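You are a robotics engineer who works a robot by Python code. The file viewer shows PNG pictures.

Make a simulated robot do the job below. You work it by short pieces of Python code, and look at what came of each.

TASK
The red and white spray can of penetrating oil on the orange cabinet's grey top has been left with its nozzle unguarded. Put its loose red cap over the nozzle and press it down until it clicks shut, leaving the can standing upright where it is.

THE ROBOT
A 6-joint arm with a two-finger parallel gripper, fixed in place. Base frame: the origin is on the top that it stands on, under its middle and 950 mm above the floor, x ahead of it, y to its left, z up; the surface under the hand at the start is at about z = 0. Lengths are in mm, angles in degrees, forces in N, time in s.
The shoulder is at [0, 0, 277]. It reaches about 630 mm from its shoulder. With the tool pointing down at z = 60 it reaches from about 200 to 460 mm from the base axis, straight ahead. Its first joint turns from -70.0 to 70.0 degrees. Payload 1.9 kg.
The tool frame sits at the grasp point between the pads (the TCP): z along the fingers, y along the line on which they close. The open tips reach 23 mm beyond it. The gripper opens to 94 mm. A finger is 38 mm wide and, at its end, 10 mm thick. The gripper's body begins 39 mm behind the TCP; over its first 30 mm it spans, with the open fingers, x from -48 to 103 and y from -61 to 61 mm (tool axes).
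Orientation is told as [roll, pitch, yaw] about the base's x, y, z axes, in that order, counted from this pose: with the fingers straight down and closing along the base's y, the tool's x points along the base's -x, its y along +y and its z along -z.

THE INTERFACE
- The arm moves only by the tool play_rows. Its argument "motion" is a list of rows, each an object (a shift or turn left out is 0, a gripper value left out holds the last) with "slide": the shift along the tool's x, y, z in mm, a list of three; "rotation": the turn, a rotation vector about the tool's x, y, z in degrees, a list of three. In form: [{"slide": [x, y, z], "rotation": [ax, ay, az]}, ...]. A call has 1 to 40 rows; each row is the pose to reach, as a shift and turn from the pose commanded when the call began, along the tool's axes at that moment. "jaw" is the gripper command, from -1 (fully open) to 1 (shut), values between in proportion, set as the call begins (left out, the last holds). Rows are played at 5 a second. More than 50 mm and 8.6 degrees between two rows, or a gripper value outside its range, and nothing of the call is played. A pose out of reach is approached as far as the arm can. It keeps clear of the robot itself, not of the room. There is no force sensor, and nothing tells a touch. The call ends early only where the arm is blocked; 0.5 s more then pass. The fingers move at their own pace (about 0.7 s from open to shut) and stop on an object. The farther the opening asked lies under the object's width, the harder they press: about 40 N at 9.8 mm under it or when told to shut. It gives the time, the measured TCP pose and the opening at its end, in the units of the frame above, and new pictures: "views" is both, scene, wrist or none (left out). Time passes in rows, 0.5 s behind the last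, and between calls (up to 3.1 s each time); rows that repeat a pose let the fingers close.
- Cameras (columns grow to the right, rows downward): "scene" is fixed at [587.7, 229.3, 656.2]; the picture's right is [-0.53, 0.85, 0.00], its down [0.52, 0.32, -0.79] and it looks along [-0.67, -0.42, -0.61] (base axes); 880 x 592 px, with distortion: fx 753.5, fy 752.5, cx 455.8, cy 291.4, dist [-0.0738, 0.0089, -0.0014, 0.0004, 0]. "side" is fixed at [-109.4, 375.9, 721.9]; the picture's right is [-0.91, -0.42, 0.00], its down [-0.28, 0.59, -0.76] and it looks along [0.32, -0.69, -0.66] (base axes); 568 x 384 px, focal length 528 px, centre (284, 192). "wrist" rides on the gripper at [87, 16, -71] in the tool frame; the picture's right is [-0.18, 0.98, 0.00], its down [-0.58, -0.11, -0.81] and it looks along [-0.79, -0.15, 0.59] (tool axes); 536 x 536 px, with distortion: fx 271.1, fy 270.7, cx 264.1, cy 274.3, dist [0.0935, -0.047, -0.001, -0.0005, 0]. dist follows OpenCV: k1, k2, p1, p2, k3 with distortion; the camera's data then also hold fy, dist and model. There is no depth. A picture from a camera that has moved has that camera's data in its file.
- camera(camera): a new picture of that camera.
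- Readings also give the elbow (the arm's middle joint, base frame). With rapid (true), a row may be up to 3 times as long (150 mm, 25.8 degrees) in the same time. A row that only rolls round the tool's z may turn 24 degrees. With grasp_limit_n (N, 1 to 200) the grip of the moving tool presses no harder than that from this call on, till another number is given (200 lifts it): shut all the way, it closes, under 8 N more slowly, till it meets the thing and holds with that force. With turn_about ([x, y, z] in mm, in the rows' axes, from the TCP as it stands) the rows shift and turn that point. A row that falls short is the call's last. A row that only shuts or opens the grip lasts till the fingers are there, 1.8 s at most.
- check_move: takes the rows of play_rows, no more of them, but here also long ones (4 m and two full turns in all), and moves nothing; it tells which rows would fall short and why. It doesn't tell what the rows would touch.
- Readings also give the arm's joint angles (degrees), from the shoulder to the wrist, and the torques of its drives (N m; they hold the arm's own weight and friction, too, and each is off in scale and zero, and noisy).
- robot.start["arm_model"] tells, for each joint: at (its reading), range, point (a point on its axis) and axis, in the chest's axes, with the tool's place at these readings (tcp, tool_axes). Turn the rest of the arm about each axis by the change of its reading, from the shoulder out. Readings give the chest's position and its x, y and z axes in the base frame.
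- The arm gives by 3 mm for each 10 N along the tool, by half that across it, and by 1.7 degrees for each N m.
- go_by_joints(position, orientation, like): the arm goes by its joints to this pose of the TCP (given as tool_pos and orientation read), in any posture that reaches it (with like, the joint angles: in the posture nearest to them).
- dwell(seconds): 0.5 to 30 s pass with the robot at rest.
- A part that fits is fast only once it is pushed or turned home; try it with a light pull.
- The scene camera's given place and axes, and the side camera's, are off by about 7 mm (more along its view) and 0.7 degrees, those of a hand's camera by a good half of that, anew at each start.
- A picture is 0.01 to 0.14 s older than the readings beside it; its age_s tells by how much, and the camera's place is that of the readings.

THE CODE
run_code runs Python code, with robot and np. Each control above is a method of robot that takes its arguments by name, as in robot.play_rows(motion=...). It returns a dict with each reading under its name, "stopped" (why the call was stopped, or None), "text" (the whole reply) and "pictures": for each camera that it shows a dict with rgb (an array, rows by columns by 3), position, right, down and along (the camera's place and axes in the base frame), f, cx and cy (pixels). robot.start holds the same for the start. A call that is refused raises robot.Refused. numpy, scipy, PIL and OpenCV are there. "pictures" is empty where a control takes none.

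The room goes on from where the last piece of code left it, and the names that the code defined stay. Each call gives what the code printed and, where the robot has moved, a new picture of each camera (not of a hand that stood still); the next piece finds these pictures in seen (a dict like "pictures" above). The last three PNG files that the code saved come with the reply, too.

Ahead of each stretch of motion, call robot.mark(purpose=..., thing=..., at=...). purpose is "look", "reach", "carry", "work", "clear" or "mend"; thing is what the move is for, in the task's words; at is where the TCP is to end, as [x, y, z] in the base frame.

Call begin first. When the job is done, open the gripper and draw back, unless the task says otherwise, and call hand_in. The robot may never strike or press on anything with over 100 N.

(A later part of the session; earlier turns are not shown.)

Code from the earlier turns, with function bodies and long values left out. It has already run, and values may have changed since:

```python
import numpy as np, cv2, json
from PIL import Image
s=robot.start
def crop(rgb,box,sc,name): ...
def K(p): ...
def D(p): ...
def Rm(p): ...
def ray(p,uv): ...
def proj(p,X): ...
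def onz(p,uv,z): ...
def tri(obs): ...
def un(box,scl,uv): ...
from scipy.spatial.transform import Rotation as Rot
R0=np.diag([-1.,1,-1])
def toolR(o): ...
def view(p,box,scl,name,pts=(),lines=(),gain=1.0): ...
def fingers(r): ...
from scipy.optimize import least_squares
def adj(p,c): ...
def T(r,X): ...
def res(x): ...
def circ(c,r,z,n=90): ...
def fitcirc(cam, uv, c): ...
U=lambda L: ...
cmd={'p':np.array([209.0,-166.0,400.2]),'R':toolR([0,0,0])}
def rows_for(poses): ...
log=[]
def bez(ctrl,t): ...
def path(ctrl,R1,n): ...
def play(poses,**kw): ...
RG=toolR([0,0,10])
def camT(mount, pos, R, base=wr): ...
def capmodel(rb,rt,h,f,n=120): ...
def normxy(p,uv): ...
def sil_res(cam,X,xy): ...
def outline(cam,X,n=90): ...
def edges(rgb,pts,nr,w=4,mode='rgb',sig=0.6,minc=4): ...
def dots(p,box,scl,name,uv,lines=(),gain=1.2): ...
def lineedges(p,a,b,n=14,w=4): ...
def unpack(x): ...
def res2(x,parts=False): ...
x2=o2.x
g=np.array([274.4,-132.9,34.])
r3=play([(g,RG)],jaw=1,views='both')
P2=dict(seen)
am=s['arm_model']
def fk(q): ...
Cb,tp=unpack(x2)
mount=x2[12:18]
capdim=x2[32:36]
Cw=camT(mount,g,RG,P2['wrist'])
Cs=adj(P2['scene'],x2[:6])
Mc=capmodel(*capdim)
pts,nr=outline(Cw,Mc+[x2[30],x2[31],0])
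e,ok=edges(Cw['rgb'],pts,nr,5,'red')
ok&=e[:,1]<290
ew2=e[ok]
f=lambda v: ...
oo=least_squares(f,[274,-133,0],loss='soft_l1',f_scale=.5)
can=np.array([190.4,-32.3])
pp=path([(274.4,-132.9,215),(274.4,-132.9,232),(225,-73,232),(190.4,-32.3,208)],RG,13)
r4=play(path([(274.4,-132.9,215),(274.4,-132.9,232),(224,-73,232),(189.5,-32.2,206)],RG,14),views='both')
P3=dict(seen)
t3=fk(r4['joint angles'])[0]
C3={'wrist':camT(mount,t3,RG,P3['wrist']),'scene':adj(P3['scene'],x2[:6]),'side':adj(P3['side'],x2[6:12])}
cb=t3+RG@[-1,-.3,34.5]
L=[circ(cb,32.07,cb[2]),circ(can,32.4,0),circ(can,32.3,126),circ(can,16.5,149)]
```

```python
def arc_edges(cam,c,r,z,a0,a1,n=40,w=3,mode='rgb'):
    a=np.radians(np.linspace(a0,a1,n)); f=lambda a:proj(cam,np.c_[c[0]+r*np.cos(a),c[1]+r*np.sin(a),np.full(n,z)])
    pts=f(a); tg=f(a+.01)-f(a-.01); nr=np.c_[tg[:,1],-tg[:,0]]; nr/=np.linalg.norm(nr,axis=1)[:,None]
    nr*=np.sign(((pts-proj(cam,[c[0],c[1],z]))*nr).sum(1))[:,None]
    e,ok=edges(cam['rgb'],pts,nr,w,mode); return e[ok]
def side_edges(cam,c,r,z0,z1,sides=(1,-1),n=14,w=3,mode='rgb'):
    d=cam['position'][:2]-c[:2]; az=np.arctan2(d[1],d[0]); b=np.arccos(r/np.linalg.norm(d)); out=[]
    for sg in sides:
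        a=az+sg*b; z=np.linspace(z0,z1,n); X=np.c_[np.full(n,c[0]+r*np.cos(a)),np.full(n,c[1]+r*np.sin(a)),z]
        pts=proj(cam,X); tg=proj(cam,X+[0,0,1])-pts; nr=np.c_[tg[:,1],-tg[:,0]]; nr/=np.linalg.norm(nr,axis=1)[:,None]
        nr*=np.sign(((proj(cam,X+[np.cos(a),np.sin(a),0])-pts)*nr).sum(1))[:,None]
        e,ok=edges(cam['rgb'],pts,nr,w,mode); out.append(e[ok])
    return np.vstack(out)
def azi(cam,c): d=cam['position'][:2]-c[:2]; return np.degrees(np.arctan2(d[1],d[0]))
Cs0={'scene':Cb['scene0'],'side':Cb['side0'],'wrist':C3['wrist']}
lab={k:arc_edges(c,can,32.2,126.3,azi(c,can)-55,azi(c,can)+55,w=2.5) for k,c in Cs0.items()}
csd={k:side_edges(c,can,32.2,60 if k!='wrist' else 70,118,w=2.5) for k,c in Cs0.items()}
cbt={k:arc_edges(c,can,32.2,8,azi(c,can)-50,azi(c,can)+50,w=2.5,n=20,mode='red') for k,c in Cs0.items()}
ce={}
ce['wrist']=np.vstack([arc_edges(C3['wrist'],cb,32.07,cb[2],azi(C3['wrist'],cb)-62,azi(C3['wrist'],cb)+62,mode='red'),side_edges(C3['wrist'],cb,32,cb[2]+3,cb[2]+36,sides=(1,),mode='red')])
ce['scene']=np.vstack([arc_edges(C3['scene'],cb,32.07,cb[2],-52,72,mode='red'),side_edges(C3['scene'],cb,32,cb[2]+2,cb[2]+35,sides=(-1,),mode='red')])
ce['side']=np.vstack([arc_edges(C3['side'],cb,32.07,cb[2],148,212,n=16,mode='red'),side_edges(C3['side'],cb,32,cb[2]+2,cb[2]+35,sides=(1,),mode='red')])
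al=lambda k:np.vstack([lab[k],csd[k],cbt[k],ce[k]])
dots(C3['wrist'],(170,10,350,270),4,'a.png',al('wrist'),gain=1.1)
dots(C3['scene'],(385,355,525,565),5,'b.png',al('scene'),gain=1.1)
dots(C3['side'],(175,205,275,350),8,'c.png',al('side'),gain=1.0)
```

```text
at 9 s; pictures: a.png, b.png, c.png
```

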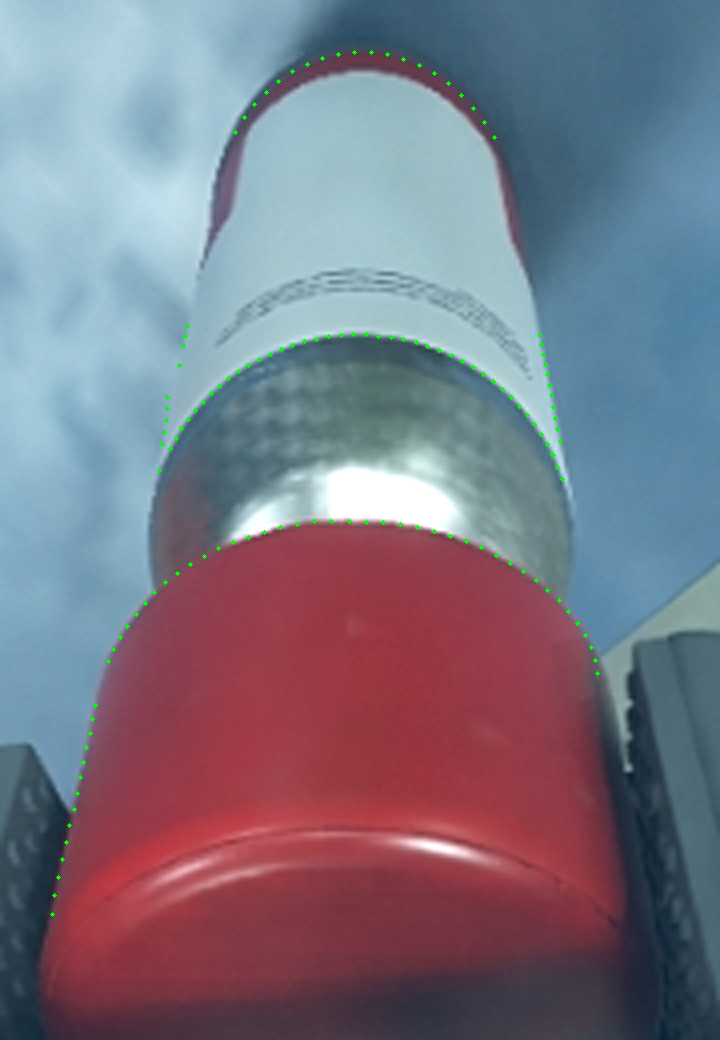

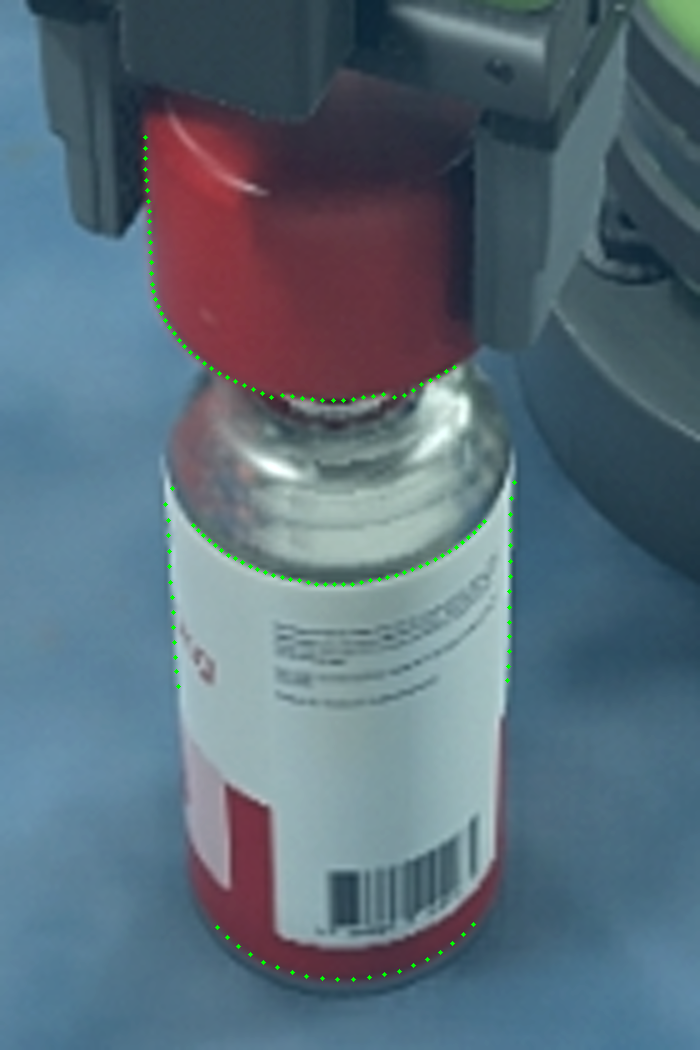

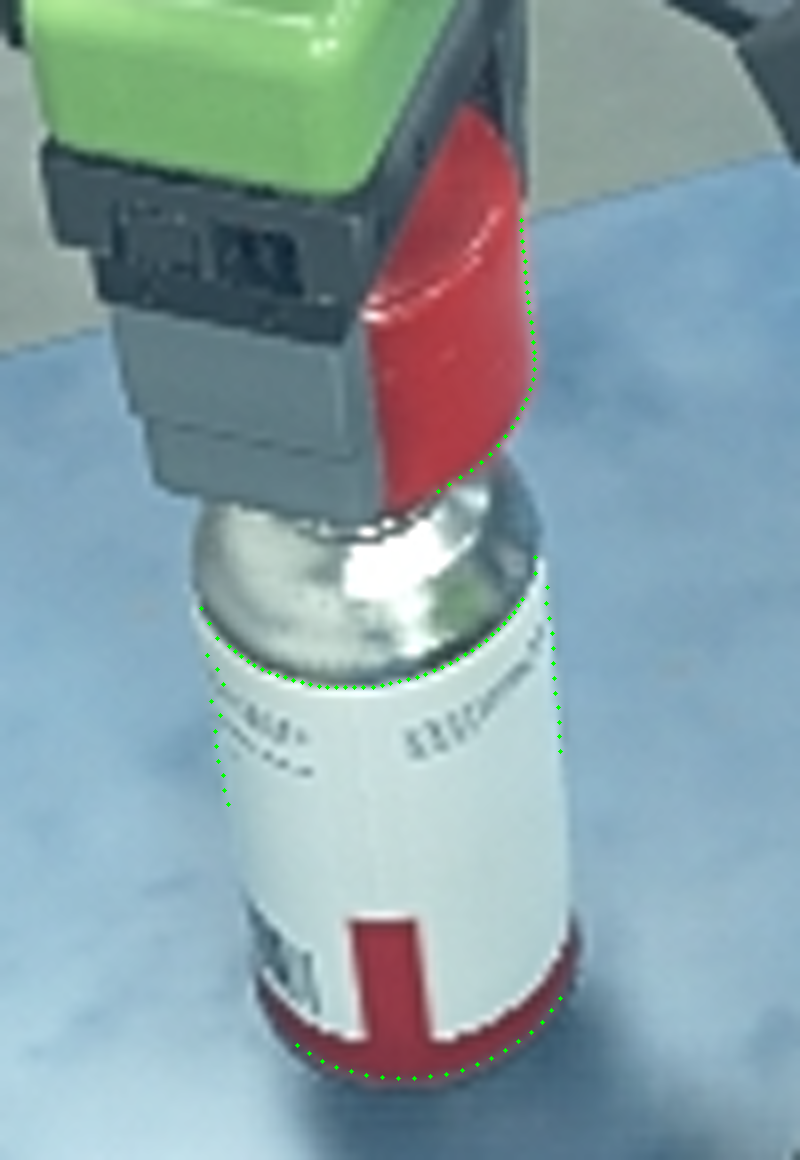

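```python
def ring_res(cam,c,r,z,uv):
    X=onz(cam,uv,z); d=X[:,:2]-c[:2]; n=np.linalg.norm(d,axis=1); Y=np.c_[c[:2]+d/n[:,None]*r,X[:,2]]
    tg=np.c_[-d[:,1],d[:,0],np.zeros(len(d))]/n[:,None]*.1
    a=proj(cam,Y); t=proj(cam,Y+tg)-a; t/=np.linalg.norm(t,axis=1)[:,None]
    return (uv-a)[:,0]*t[:,1]-(uv-a)[:,1]*t[:,0]
def side_res(cam,c,r,uv):
    d=ray(cam,uv)[:,:2]; d/=np.linalg.norm(d,axis=1)[:,None]; w=c[:2]-cam['position'][:2]
    return (np.abs(d[:,0]*w[1]-d[:,1]*w[0])-r)*cam['f']/np.linalg.norm(np.r_[w,cam['position'][2]-90])
W3=P3['wrist']
TE3=[('F',lineedges(W3,(6,112),(150,194))),('L',lineedges(W3,(345,154),(525,13)))]
cexy={k:normxy(C3[k],v) for k,v in ce.items()}
n2=len(x2)
def res3(x,parts=False):
    r=res2(x[:n2],True); C,tp=unpack(x); y=x[30:n2]; z=x[n2:]
    R=Rot.from_rotvec(np.radians(z[3:6])).as_matrix()@toolR([0,0,9.9]); p=t3+z[:3]
    r['prior3']=np.r_[z[:3]/.6,z[3:6]/.12]
    CC={'scene':C['scene0'],'side':C['side0'],'wrist':camT(x[12:18],p,R)}
    c=y[13:15]; rc,zl,zb=z[6:9]; cbx=z[9:12]
    Mx=capmodel(*y[2:6],n=90)+cbx
    for k,cam in CC.items():
        r['lab'+k]=ring_res(cam,c,rc,zl,lab[k])/.8
        r['csd'+k]=side_res(cam,c,rc,csd[k])/.8
        r['cbt'+k]=ring_res(cam,c,rc,zb,cbt[k])/1.
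        r['ce'+k]=sil_res(cam,Mx,cexy[k])/.8
    r['inhand']=(R.T@(cbx-p)-[-1,0,33.8])/[2,.5,1]
    r['dia']=np.array([(y[2]+y[3]-64.3)/1.0])
    th=np.radians(y[6]); u=np.array([np.cos(th),np.sin(th)]); v=np.array([-u[1],u[0]]); cam=CC['wrist']
    for e,pts in TE3:
        X=onz(cam,pts,0); ax,off={'L':(u,y[7]),'F':(v,y[9])}[e]
        X2=X.copy(); X2[:,:2]-=np.outer(X[:,:2]@ax-off,ax); a=proj(cam,X2); d=proj(cam,X2+np.r_[-ax[1],ax[0],0])-a; d/=np.linalg.norm(d,axis=1)[:,None]
        r['t3'+e]=((pts-a)[:,0]*d[:,1]-(pts-a)[:,1]*d[:,0])/0.9
    return r if parts else np.concatenate(list(r.values()))
o3=least_squares(res3,np.r_[x2,np.zeros(6),32.2,126.3,5,cb],loss='soft_l1',x_scale='jac',max_nfev=30); x3=o3.x
print(x3[:30].reshape(5,6)); print(x3[30:n2]); print(x3[n2:])
cov=np.linalg.inv(o3.jac.T@o3.jac); A=np.zeros((2,len(x3))); A[0,n2+9]=A[1,n2+10]=1;A[0,43]=A[1,44]=-1
print('cap - can',A@x3,'+-',np.sqrt(np.diag(A@cov@A.T)))
for k,v_ in res3(x3,True).items(): print(k,len(v_),round(v_.mean(),2),round(v_.std(),2),end=' | ')
```

```text
[[ -3.3   -2.8    6.88  -0.53   0.16  -0.51]
 [ -3.92   2.07  -0.81   0.44   0.22  -0.37]
 [ 87.66  18.89 -77.49  -0.02  -0.25  -0.35]
 [ -0.33   0.07  -0.18  -0.02   0.03  -0.02]
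 [  0.04   0.47   1.05   0.07   0.03   0.02]]
[ 274.42 -132.73   32.2    31.8    47.17    6.7    44.92  228.93 -536.84 -347.31  117.09   89.01   44.7   190.59  -31.81  160.01]
[  0.14  -0.22   0.33  -0.03  -0.04   0.02  31.99 126.43   4.72 189.39 -32.45 172.72]
cap - can [-1.2  -0.64] +- [0.13 0.15]
prior 30 -0.05 0.79 | fscene0 6 -0.07 0.34 | fside0 6 -0.25 0.34 | fscene1 4 -0.12 0.4 | fside1 2 -0.05 0.26 | fw 8 -0.38 1.05 | capscene0 90 -0.08 0.14 | capside0 40 0.02 0.24 | capwrist0 90 -0.12 0.34 | capwrist1 90 0.02 0.18 | t0scene0F 14 0.32 0.35 | t1scene0B 14 -0.16 0.87 | t2scene0L 14 -0.22 0.13 | t3scene0R 8 -0.12 0.1 | t4scene0R 8 -0.03 0.15 | t5side0F 6 0.07 0.15 | t6side0F 6 -0.3 0.28 | t7side0F 8 -0.02 0.06 | t8side0L 10 0.44 0.07 | t9side0R 5 0.2 0.04 | t10wrist0F 14 -0.06 0.32 | t11wrist0L 14 -0.14 0.15 | t12wrist1F 14 -0.1 0.47 | t13wrist1F 5 0.64 0.25 | t14wrist1L 5 -0.15 0.15 | t15wrist1L 8 0.39 0.21 | base 15 0.04 0.59 | noz 4 -0.15 0.42 | prior3 6 -0.0 0.34 | labscene 40 -0.05 0.13 | csdscene 28 0.24 0.44 | cbtscene 20 0.1 0.12 | cescene 54 0.07 0.36 | labside 40 -0.04 0.09 | csdside 28 -0.42 0.83 | cbtside 20 -0.19 0.12 | ceside 30 -0.12 0.15 | labwrist 40 0.13 0.15 | csdwrist 24 0.02 0.66 | cbtwrist 20 -0.1 0.24 | cewrist 54 0.07 0.37 | inhand 3 -0.06 0.22 | dia 1 -0.29 0.0 | t3F 14 -0.2 0.26 | t3L 14 -0.09 0.22 |
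at 9 s; pictures: none, as the robot has not moved
```

```python
robot.mark(purpose='carry',thing='red cap over the nozzle',at=[190.4,-31.6,168])
r5=play(path([(190.4,-31.6,195),(190.4,-31.6,168)],RG,5),views='both')
print(fk(r5['joint angles']))
```

```text
time_s: 10.1
tool_pos: [190.2, -29.9, 168.7]
orientation: [0.0, 0.0, 9.7]
gripper_width: 64.3
joint angles: [9.1, 17.0, 0.0, 142.3, -6.2, 23.9, -24.9]
joint torques: [-0.17, -3.52, 0.12, -1.0, 0.02, -0.07, 0.07]
elbow: [98.4, -16.8, 516.3]
joints allow a turn about the tool's z of: [200.0, -150.0]
chest position: [0.8, 0.6, 277.5]
chest axes: [[1.0, 0.0, 0.0], [0.0, 1.0, 0.0], [0.0, 0.0, 1.0]]
cmd [190.4 -31.6 168. ] stopped None
(array([190.57, -30.65, 168.53]), array([-0.07, -0.02,  9.91]))
at 10 s; pictures: scene, wrist, side
```

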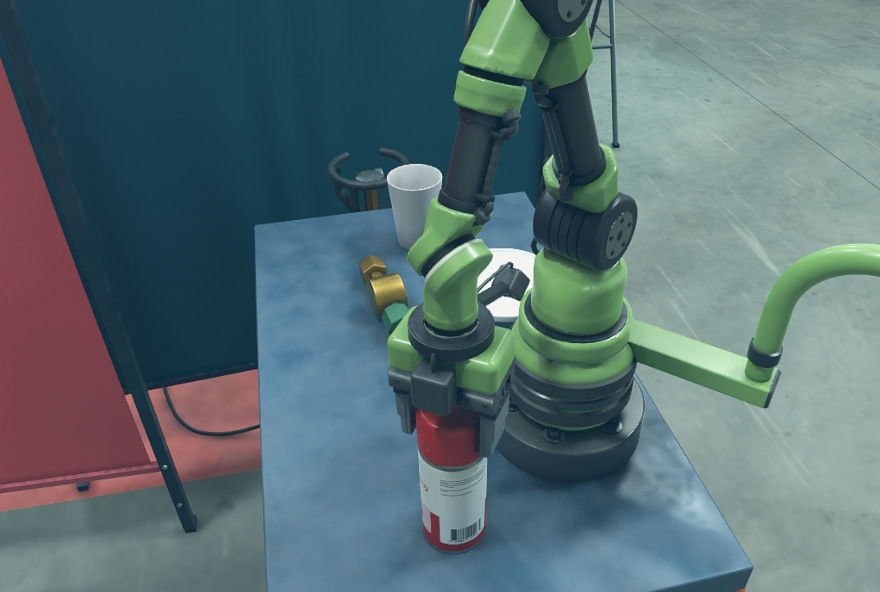

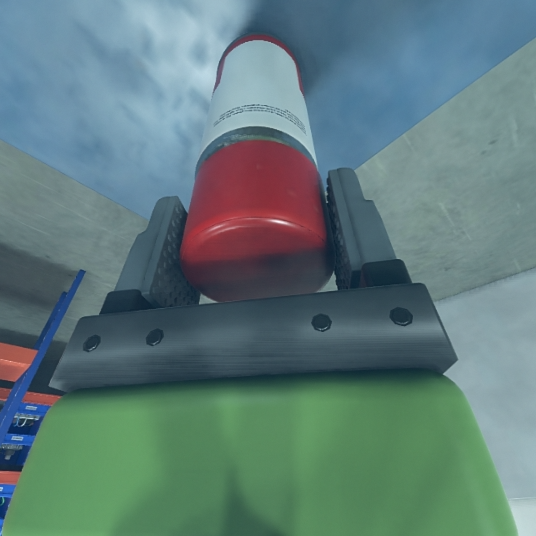

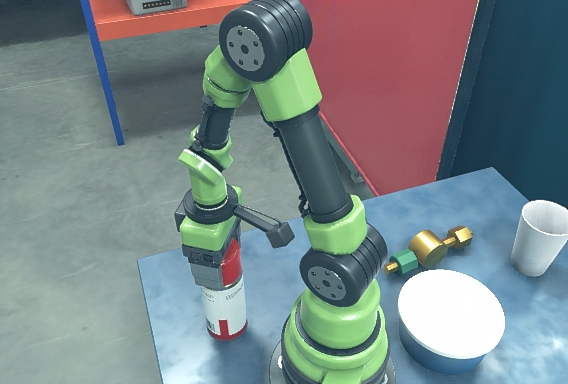

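```python
Cb,_=unpack(x3); mount=x3[12:18]; capdim=x3[32:36]; can=x3[43:45].copy(); rc,zl,zb=x3[n2+6:n2+9]
Mc=capmodel(*capdim,n=120)
R3=Rot.from_rotvec(np.radians(x3[n2+3:n2+6])).as_matrix()@toolR([0,0,9.9]); inh=R3.T@(x3[n2+9:n2+12]-(t3+x3[n2:n2+3])); print('in hand',inh)
def measure(PP,r,cb0=None,draw=True,uselab=True):
    t,o=fk(r['joint angles']); Rt=toolR(o)
    CC={'wrist':camT(mount,t,Rt,PP['wrist']),'scene':adj(PP['scene'],x3[:6]),'side':adj(PP['side'],x3[6:12])}
    cb=t+Rt@inh if cb0 is None else np.array(cb0,float); w=CC['wrist']
    ce={'wrist':np.vstack([arc_edges(w,cb,32.2,cb[2],azi(w,cb)-55,azi(w,cb)+55,mode='red'),side_edges(w,cb,32,cb[2]+3,cb[2]+36,sides=(1,),mode='red')]),
     'scene':np.vstack([arc_edges(CC['scene'],cb,32.2,cb[2],-45,70,mode='red'),side_edges(CC['scene'],cb,32,cb[2]+2,cb[2]+35,sides=(-1,),mode='red')]),
     'side':np.vstack([arc_edges(CC['side'],cb,32.2,cb[2],148,212,n=16,mode='red'),side_edges(CC['side'],cb,32,cb[2]+2,cb[2]+35,sides=(1,),mode='red')])}
    lb={k:arc_edges(c,can,rc,zl,azi(c,can)-50,azi(c,can)+50,w=2.5) for k,c in CC.items()}
    bt={k:arc_edges(c,can,rc,zb,azi(c,can)-50,azi(c,can)+50,w=3,n=20,mode='red') for k,c in CC.items()}
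    cs={k:side_edges(c,can,rc,70,118,w=2.5) for k,c in CC.items()}
    xy={k:normxy(CC[k],v) for k,v in ce.items()}
    def f(v):
        C2=dict(CC); C2['wrist']=camT(mount,t+v[6:9],Rot.from_rotvec(np.radians(v[9:12])).as_matrix()@Rt)
        out=[v[6:9]/.6,v[9:12]/.12,[(v[5]-0)/.3]]
        for k,c in C2.items():
            out+=[sil_res(c,Mc+v[:3],xy[k])/.6,ring_res(c,v[3:5],rc,zb+v[5],bt[k])/1.,side_res(c,v[3:5],rc,cs[k])/1.]
            if uselab: out.append(ring_res(c,v[3:5],rc,zl+v[5],lb[k])/.6)
        return np.concatenate(out)
    oo=least_squares(f,np.r_[cb,can,np.zeros(7)],loss='soft_l1'); v=oo.x
    print('cap rim',v[:3],'can',v[3:6],'offset',v[:2]-v[3:5],'tcp',t+v[6:9],'in hand',Rt.T@(v[:3]-t-v[6:9]),'rms',oo.fun.std().round(2))
    if draw:
        al=lambda k:np.vstack([ce[k],bt[k],cs[k]]+([lb[k]] if uselab else []))
        dots(w,(160,20,360,270),4,'a.png',al('wrist'),gain=1.2); dots(CC['scene'],(385,385,525,565),6,'b.png',al('scene'),gain=1.2); dots(CC['side'],(175,225,275,350),8,'c.png',al('side'),gain=1.0)
    return v
P4=dict(seen); v4=measure(P4,r5)
```

```text
in hand [-1.   -0.18 33.97]
cap rim [191.78 -30.66 135.13] can [190.68 -31.63  -0.1 ] offset [1.1  0.97] tcp [191.01 -30.73 168.81] in hand [-0.76 -0.03 33.68] rms 0.38
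at 10 s; pictures: a.png, b.png, c.png
```

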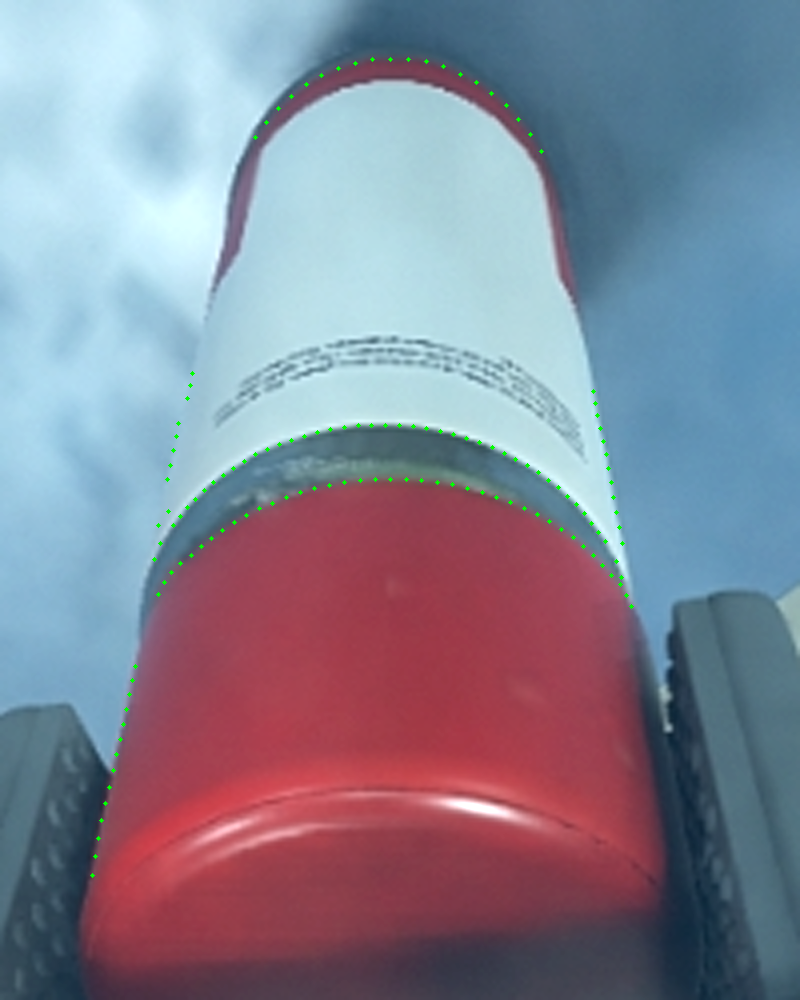

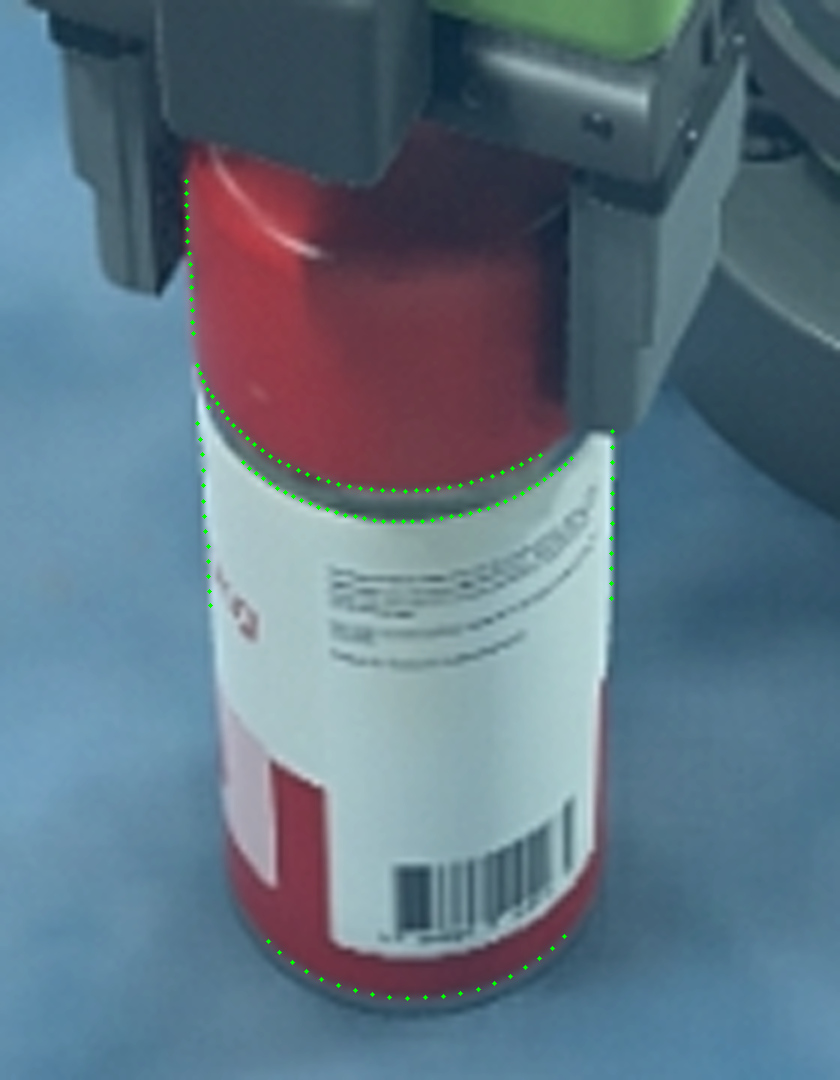

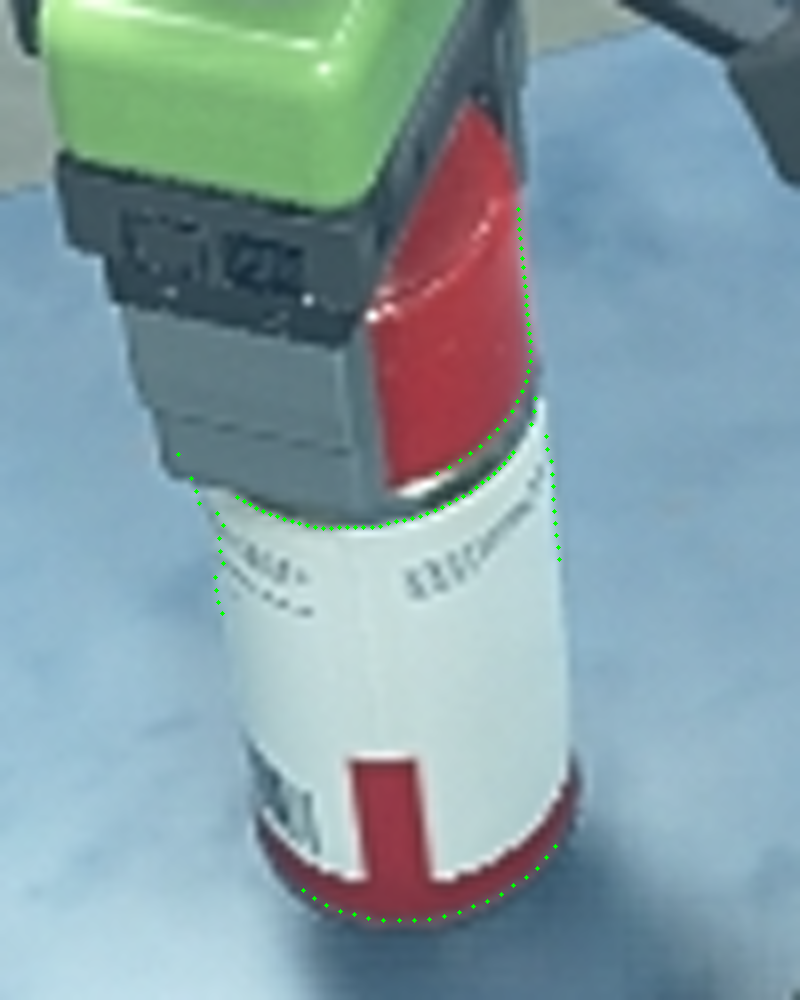

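```python
xy=np.array([189.4,-32.5])
robot.mark(purpose='work',thing='press the red cap onto the can',at=[189.4,-32.5,160])
r6=play([(np.r_[xy,z],RG) for z in (166.5,164,161,158,155.5,154)],views='both')
print(fk(r6['joint angles']))
v5=measure(r6['pictures'] if 'side' in r6['pictures'] else dict(r6['pictures'],side=robot.camera(camera='side')['pictures']['side']),r6,uselab=False)
```

```text
time_s: 11.6
tool_pos: [189.0, -32.3, 162.6]
orientation: [0.0, -0.1, 9.8]
gripper_width: 64.3
joint angles: [9.6, 18.4, 0.0, 143.1, -5.5, 21.3, -24.8]
joint torques: [-0.09, 0.95, 0.14, 0.76, 0.07, -0.12, 0.01]
elbow: [104.3, -20.6, 514.9]
joints allow a turn about the tool's z of: [200.0, -150.0]
chest position: [0.8, 0.6, 277.5]
chest axes: [[1.0, 0.0, 0.0001], [0.0, 1.0, 0.0], [-0.0001, 0.0, 1.0]]
cmd [189.4 -32.5 154. ] stopped None
(array([189.25, -32.09, 162.56]), array([-0.07, -0.06,  9.96]))
cap rim [190.58 -32.11 129.35] can [190.71 -31.47  -0.17] offset [-0.13 -0.64] tcp [189.83 -32.24 162.86] in hand [-0.73  0.04 33.51] rms 0.4
at 12 s; pictures: scene, wrist, side, a.png, b.png, c.png
```

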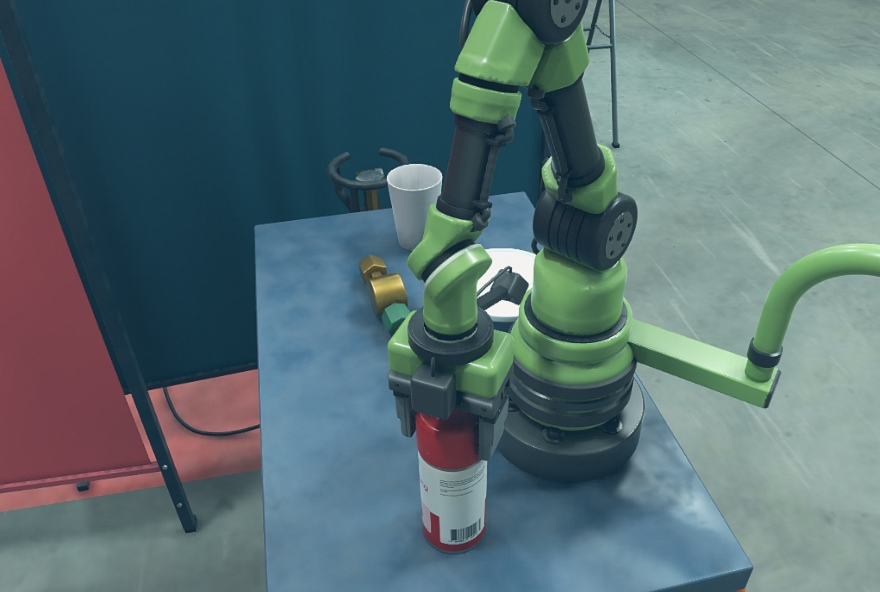

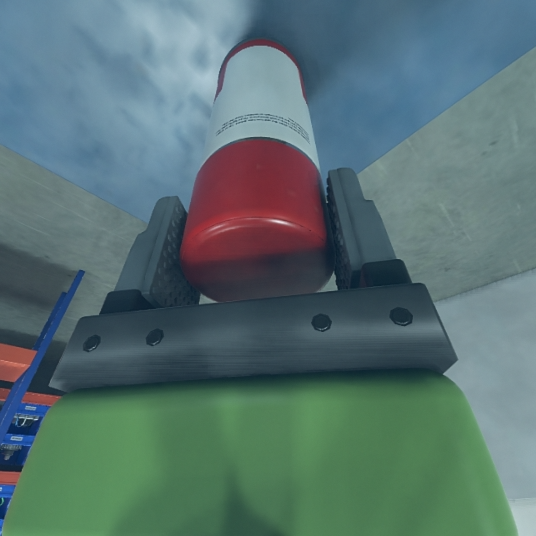

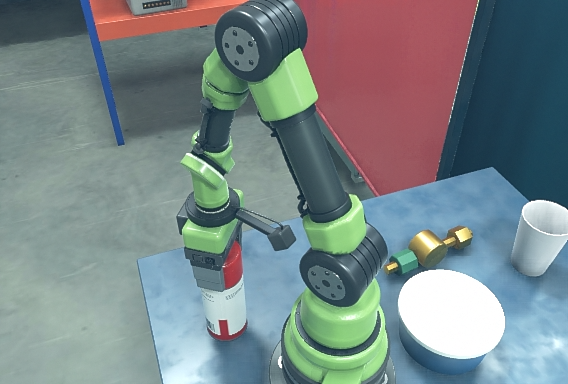

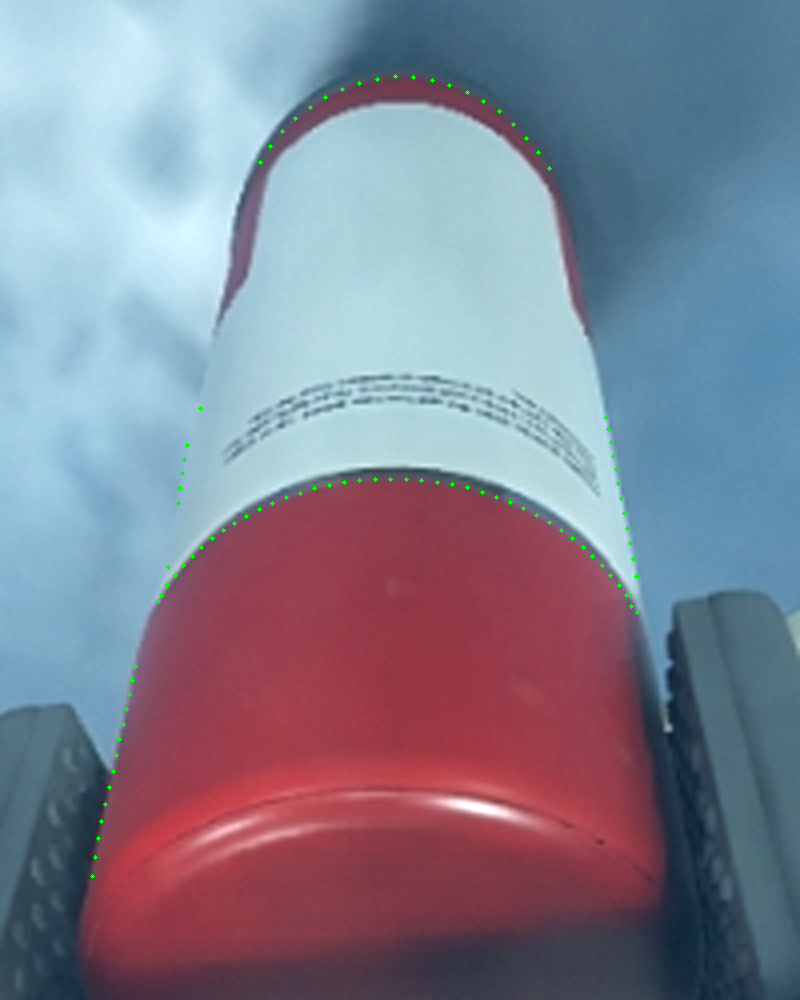

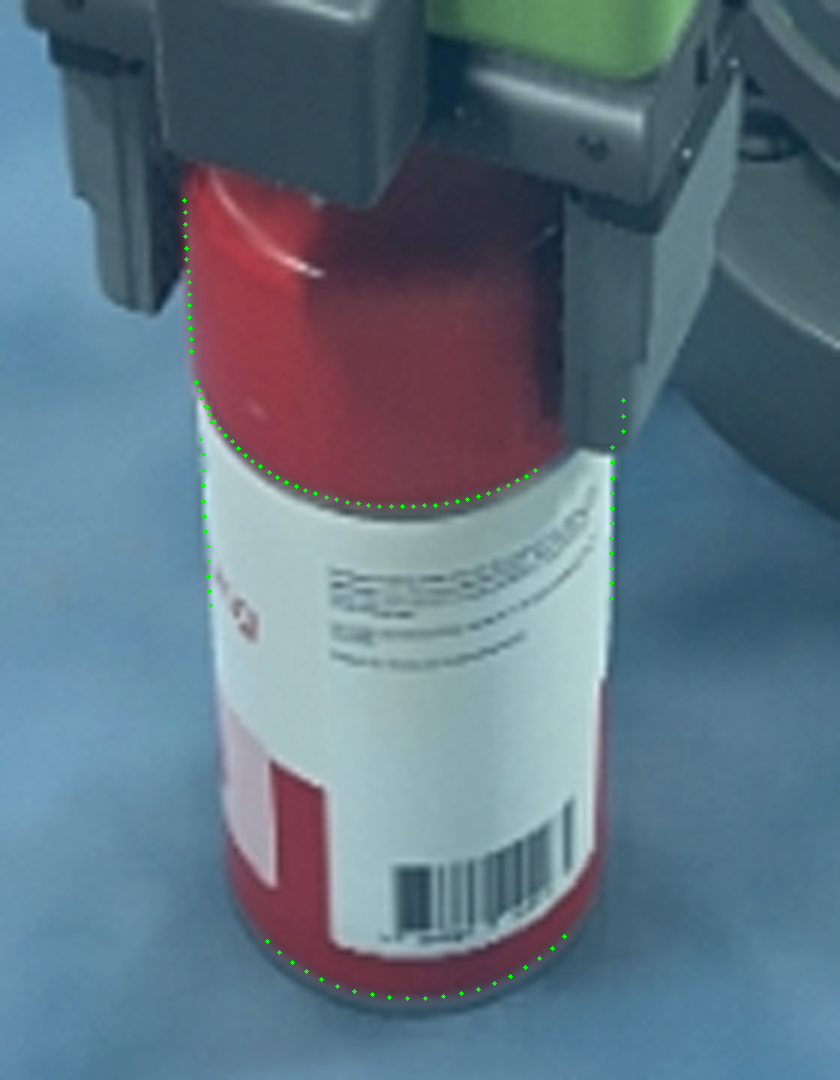

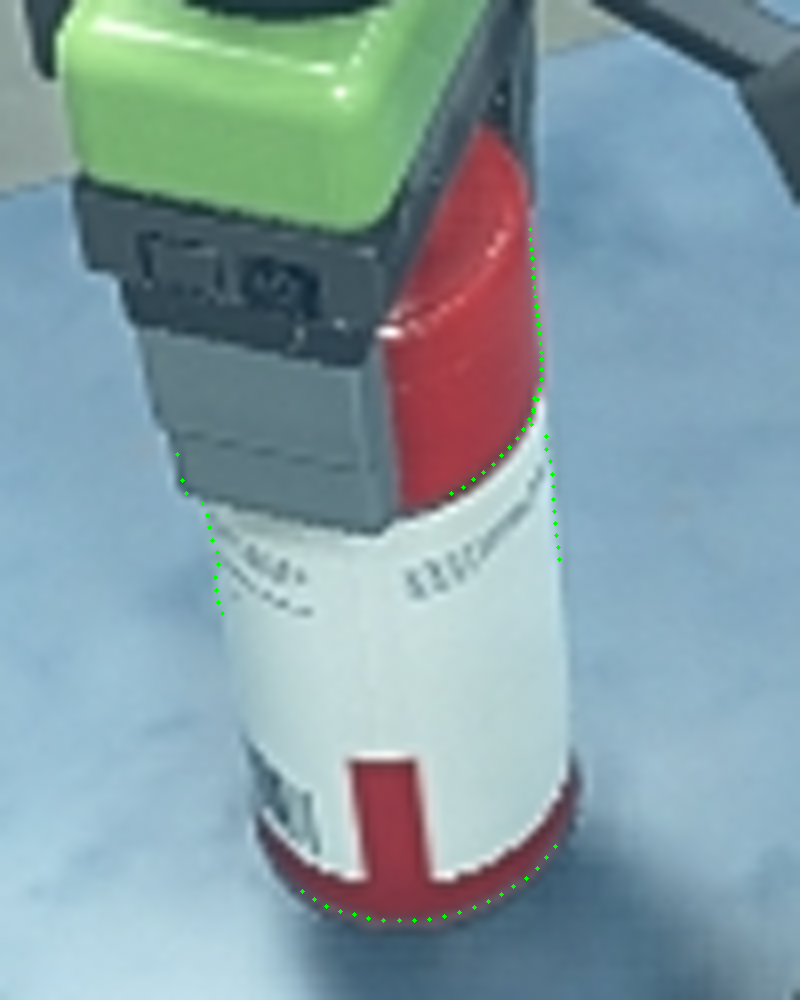

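```python
xy=np.array([189.4,-32.2])
r7=play([(np.r_[xy,z],RG) for z in (152,149.5,147.5,146.5)],views='both')
print(fk(r7['joint angles']))
PP=dict(r7['pictures'],side=robot.camera(camera='side')['pictures']['side'])
v6=measure(PP,r7,uselab=False)
```

```text
time_s: 12.6
tool_pos: [189.2, -32.0, 162.7]
orientation: [-0.1, -0.4, 9.8]
gripper_width: 64.3
joint angles: [9.7, 18.3, 0.0, 143.1, -5.0, 21.2, -25.3]
joint torques: [-0.02, -3.26, 0.09, -0.95, -0.18, 0.16, 0.06]
elbow: [104.3, -20.6, 514.9]
joints allow a turn about the tool's z of: [200.0, -150.0]
chest position: [0.8, 0.6, 277.5]
chest axes: [[1.0, 0.0, 0.0], [0.0, 1.0, 0.0], [0.0, 0.0, 1.0]]
stopped in row 4: the arm was blocked; the commanded pose is now the measured one
cmd [189.4 -32.5 154. ] stopped stopped in row 4: the arm was blocked; the commanded pose is now the measured one
(array([189.71, -32.07, 162.9 ]), array([ 0.01, -0.29,  9.93]))
cap rim [190.78 -31.92 129.86] can [190.81 -31.52  -0.14] offset [-0.02 -0.4 ] tcp [190.07 -32.05 162.87] in hand [-0.55  0.   33.01] rms 0.39
at 13 s; pictures: scene, wrist, side, a.png, b.png, c.png
```

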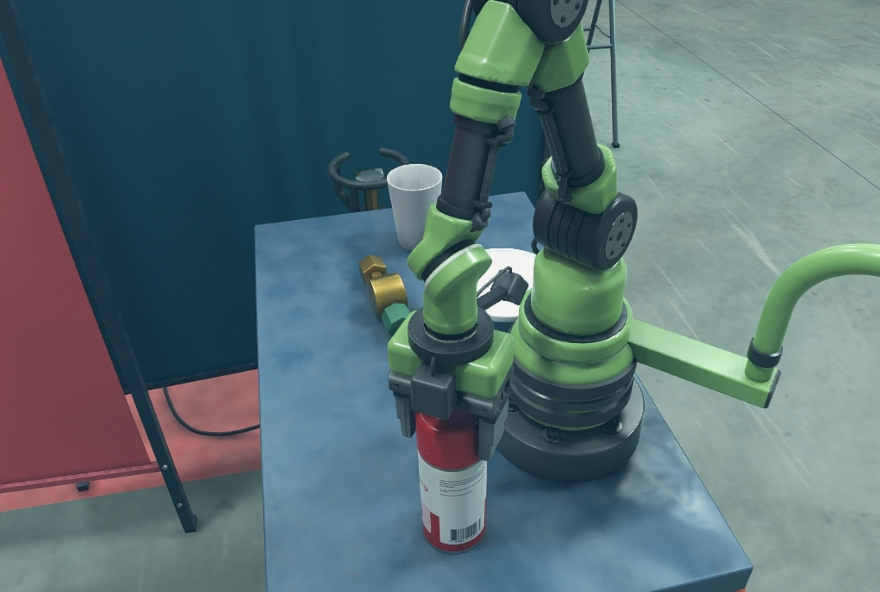

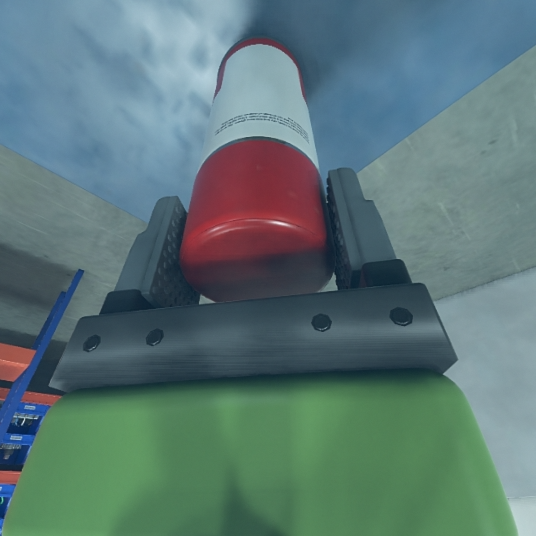

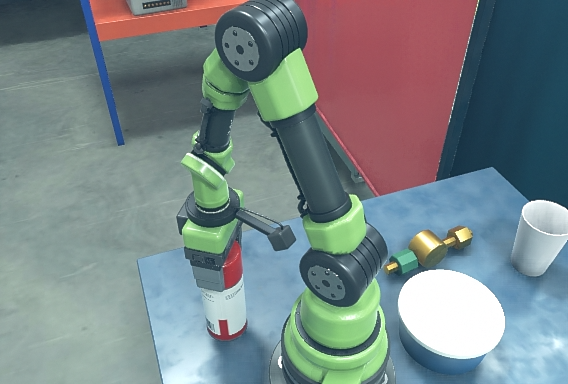

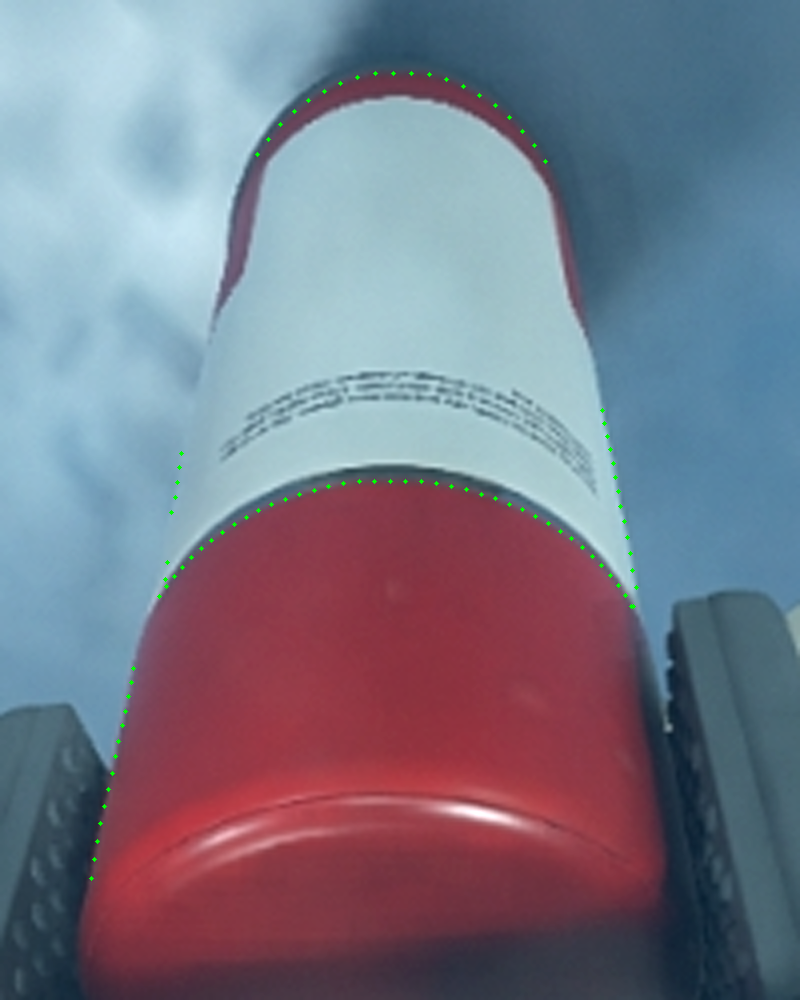

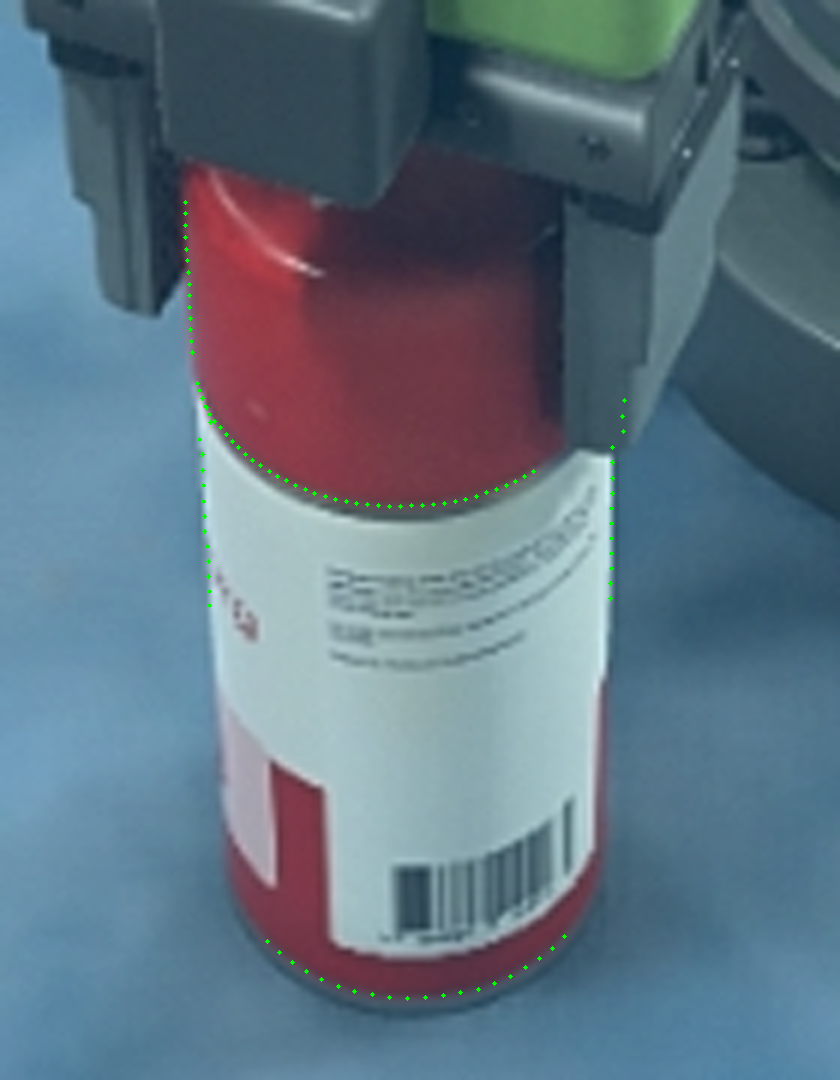

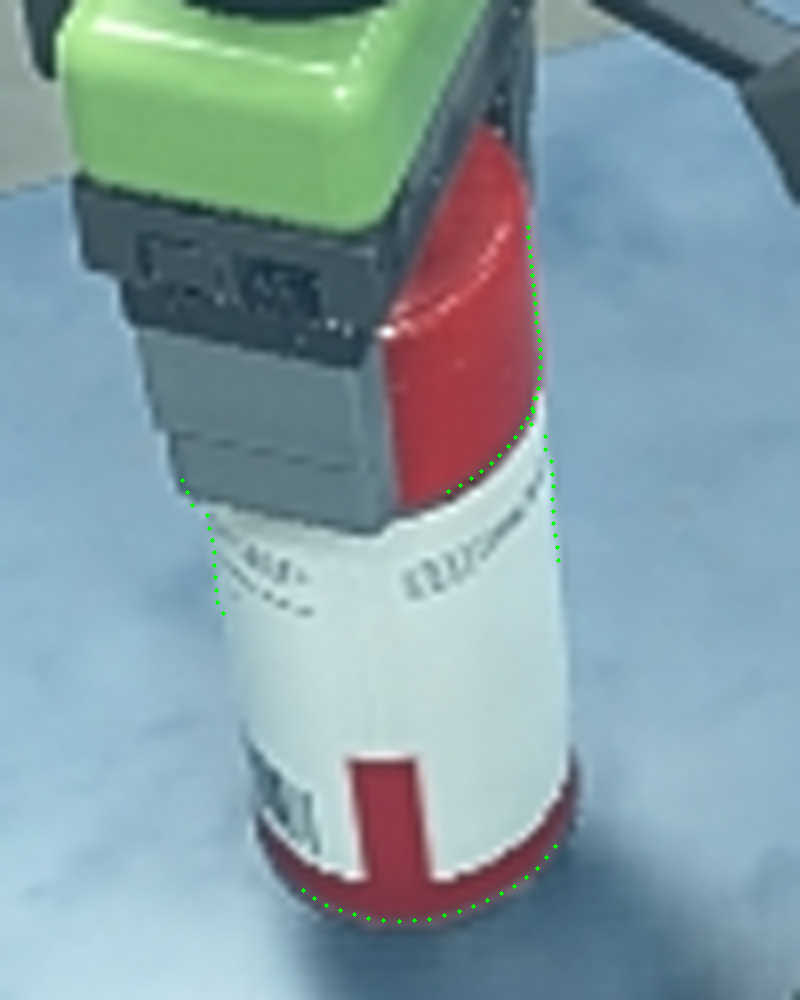

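```python
P6=PP
cmd['p']=np.array([189.4,-32.05,162.7]); cmd['R']=toolR([0,-0.3,9.9])
pseat=cmd['p'].copy(); Rs=cmd['R'].copy()
robot.mark(purpose='work',thing='try the red cap with a light pull',at=[189.4,-32.05,167])
r8=play([(pseat+[0,0,dz],Rs) for dz in (2,4.3)],views='both')
print(fk(r8['joint angles']))
P7=dict(r8['pictures'],side=robot.camera(camera='side')['pictures']['side'])
def pair(A,B,k,box,scl,name):
    x0,y0,x1,y1=box
    im=np.hstack([cv2.resize(Q[k]['rgb'][y0:y1,x0:x1],None,fx=scl,fy=scl,interpolation=cv2.INTER_CUBIC) for Q in (A,B)])
    Image.fromarray(im).save(name)
pair(P6,P7,'scene',(405,400,505,565),6,'a.png'); pair(P6,P7,'wrist',(180,20,340,240),4,'b.png')
for Q in (P6,P7):
    c=adj(Q['scene'],x3[:6]); out=[]
    for z,mode in ((zb+1,'red'),(zl+1,'rgb'),(131,'red')):
        e=arc_edges(c,can,32.1,z,10,55,w=4,mode=mode); out.append(least_squares(lambda v:ring_res(c,can,32.1,v[0],e),[z],loss='soft_l1').x[0])
    print('foot band, label edge, cap rim',np.array(out))
```

```text
time_s: 13.5
tool_pos: [188.2, -31.8, 165.2]
orientation: [-0.1, 0.0, 9.8]
gripper_width: 64.3
joint angles: [9.7, 17.5, 0.0, 142.9, -5.8, 22.6, -25.1]
joint torques: [-0.33, -4.99, 0.13, -1.66, -0.13, 0.11, 0.0]
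elbow: [100.9, -16.7, 513.4]
joints allow a turn about the tool's z of: [200.0, -150.0]
chest position: [0.8, 0.6, 277.5]
chest axes: [[1.0, 0.0, 0.0], [0.0, 1.0, 0.0], [0.0, 0.0, 1.0]]
cmd [189.4  -32.05 167.  ] stopped None
(array([188.93, -32.35, 165.88]), array([-0.05, -0.05,  9.79]))
foot band, label edge, cap rim [  4.38 126.14 129.67]
foot band, label edge, cap rim [  9.71 130.18 133.53]
at 13 s; pictures: scene, wrist, side, a.png, b.png
```

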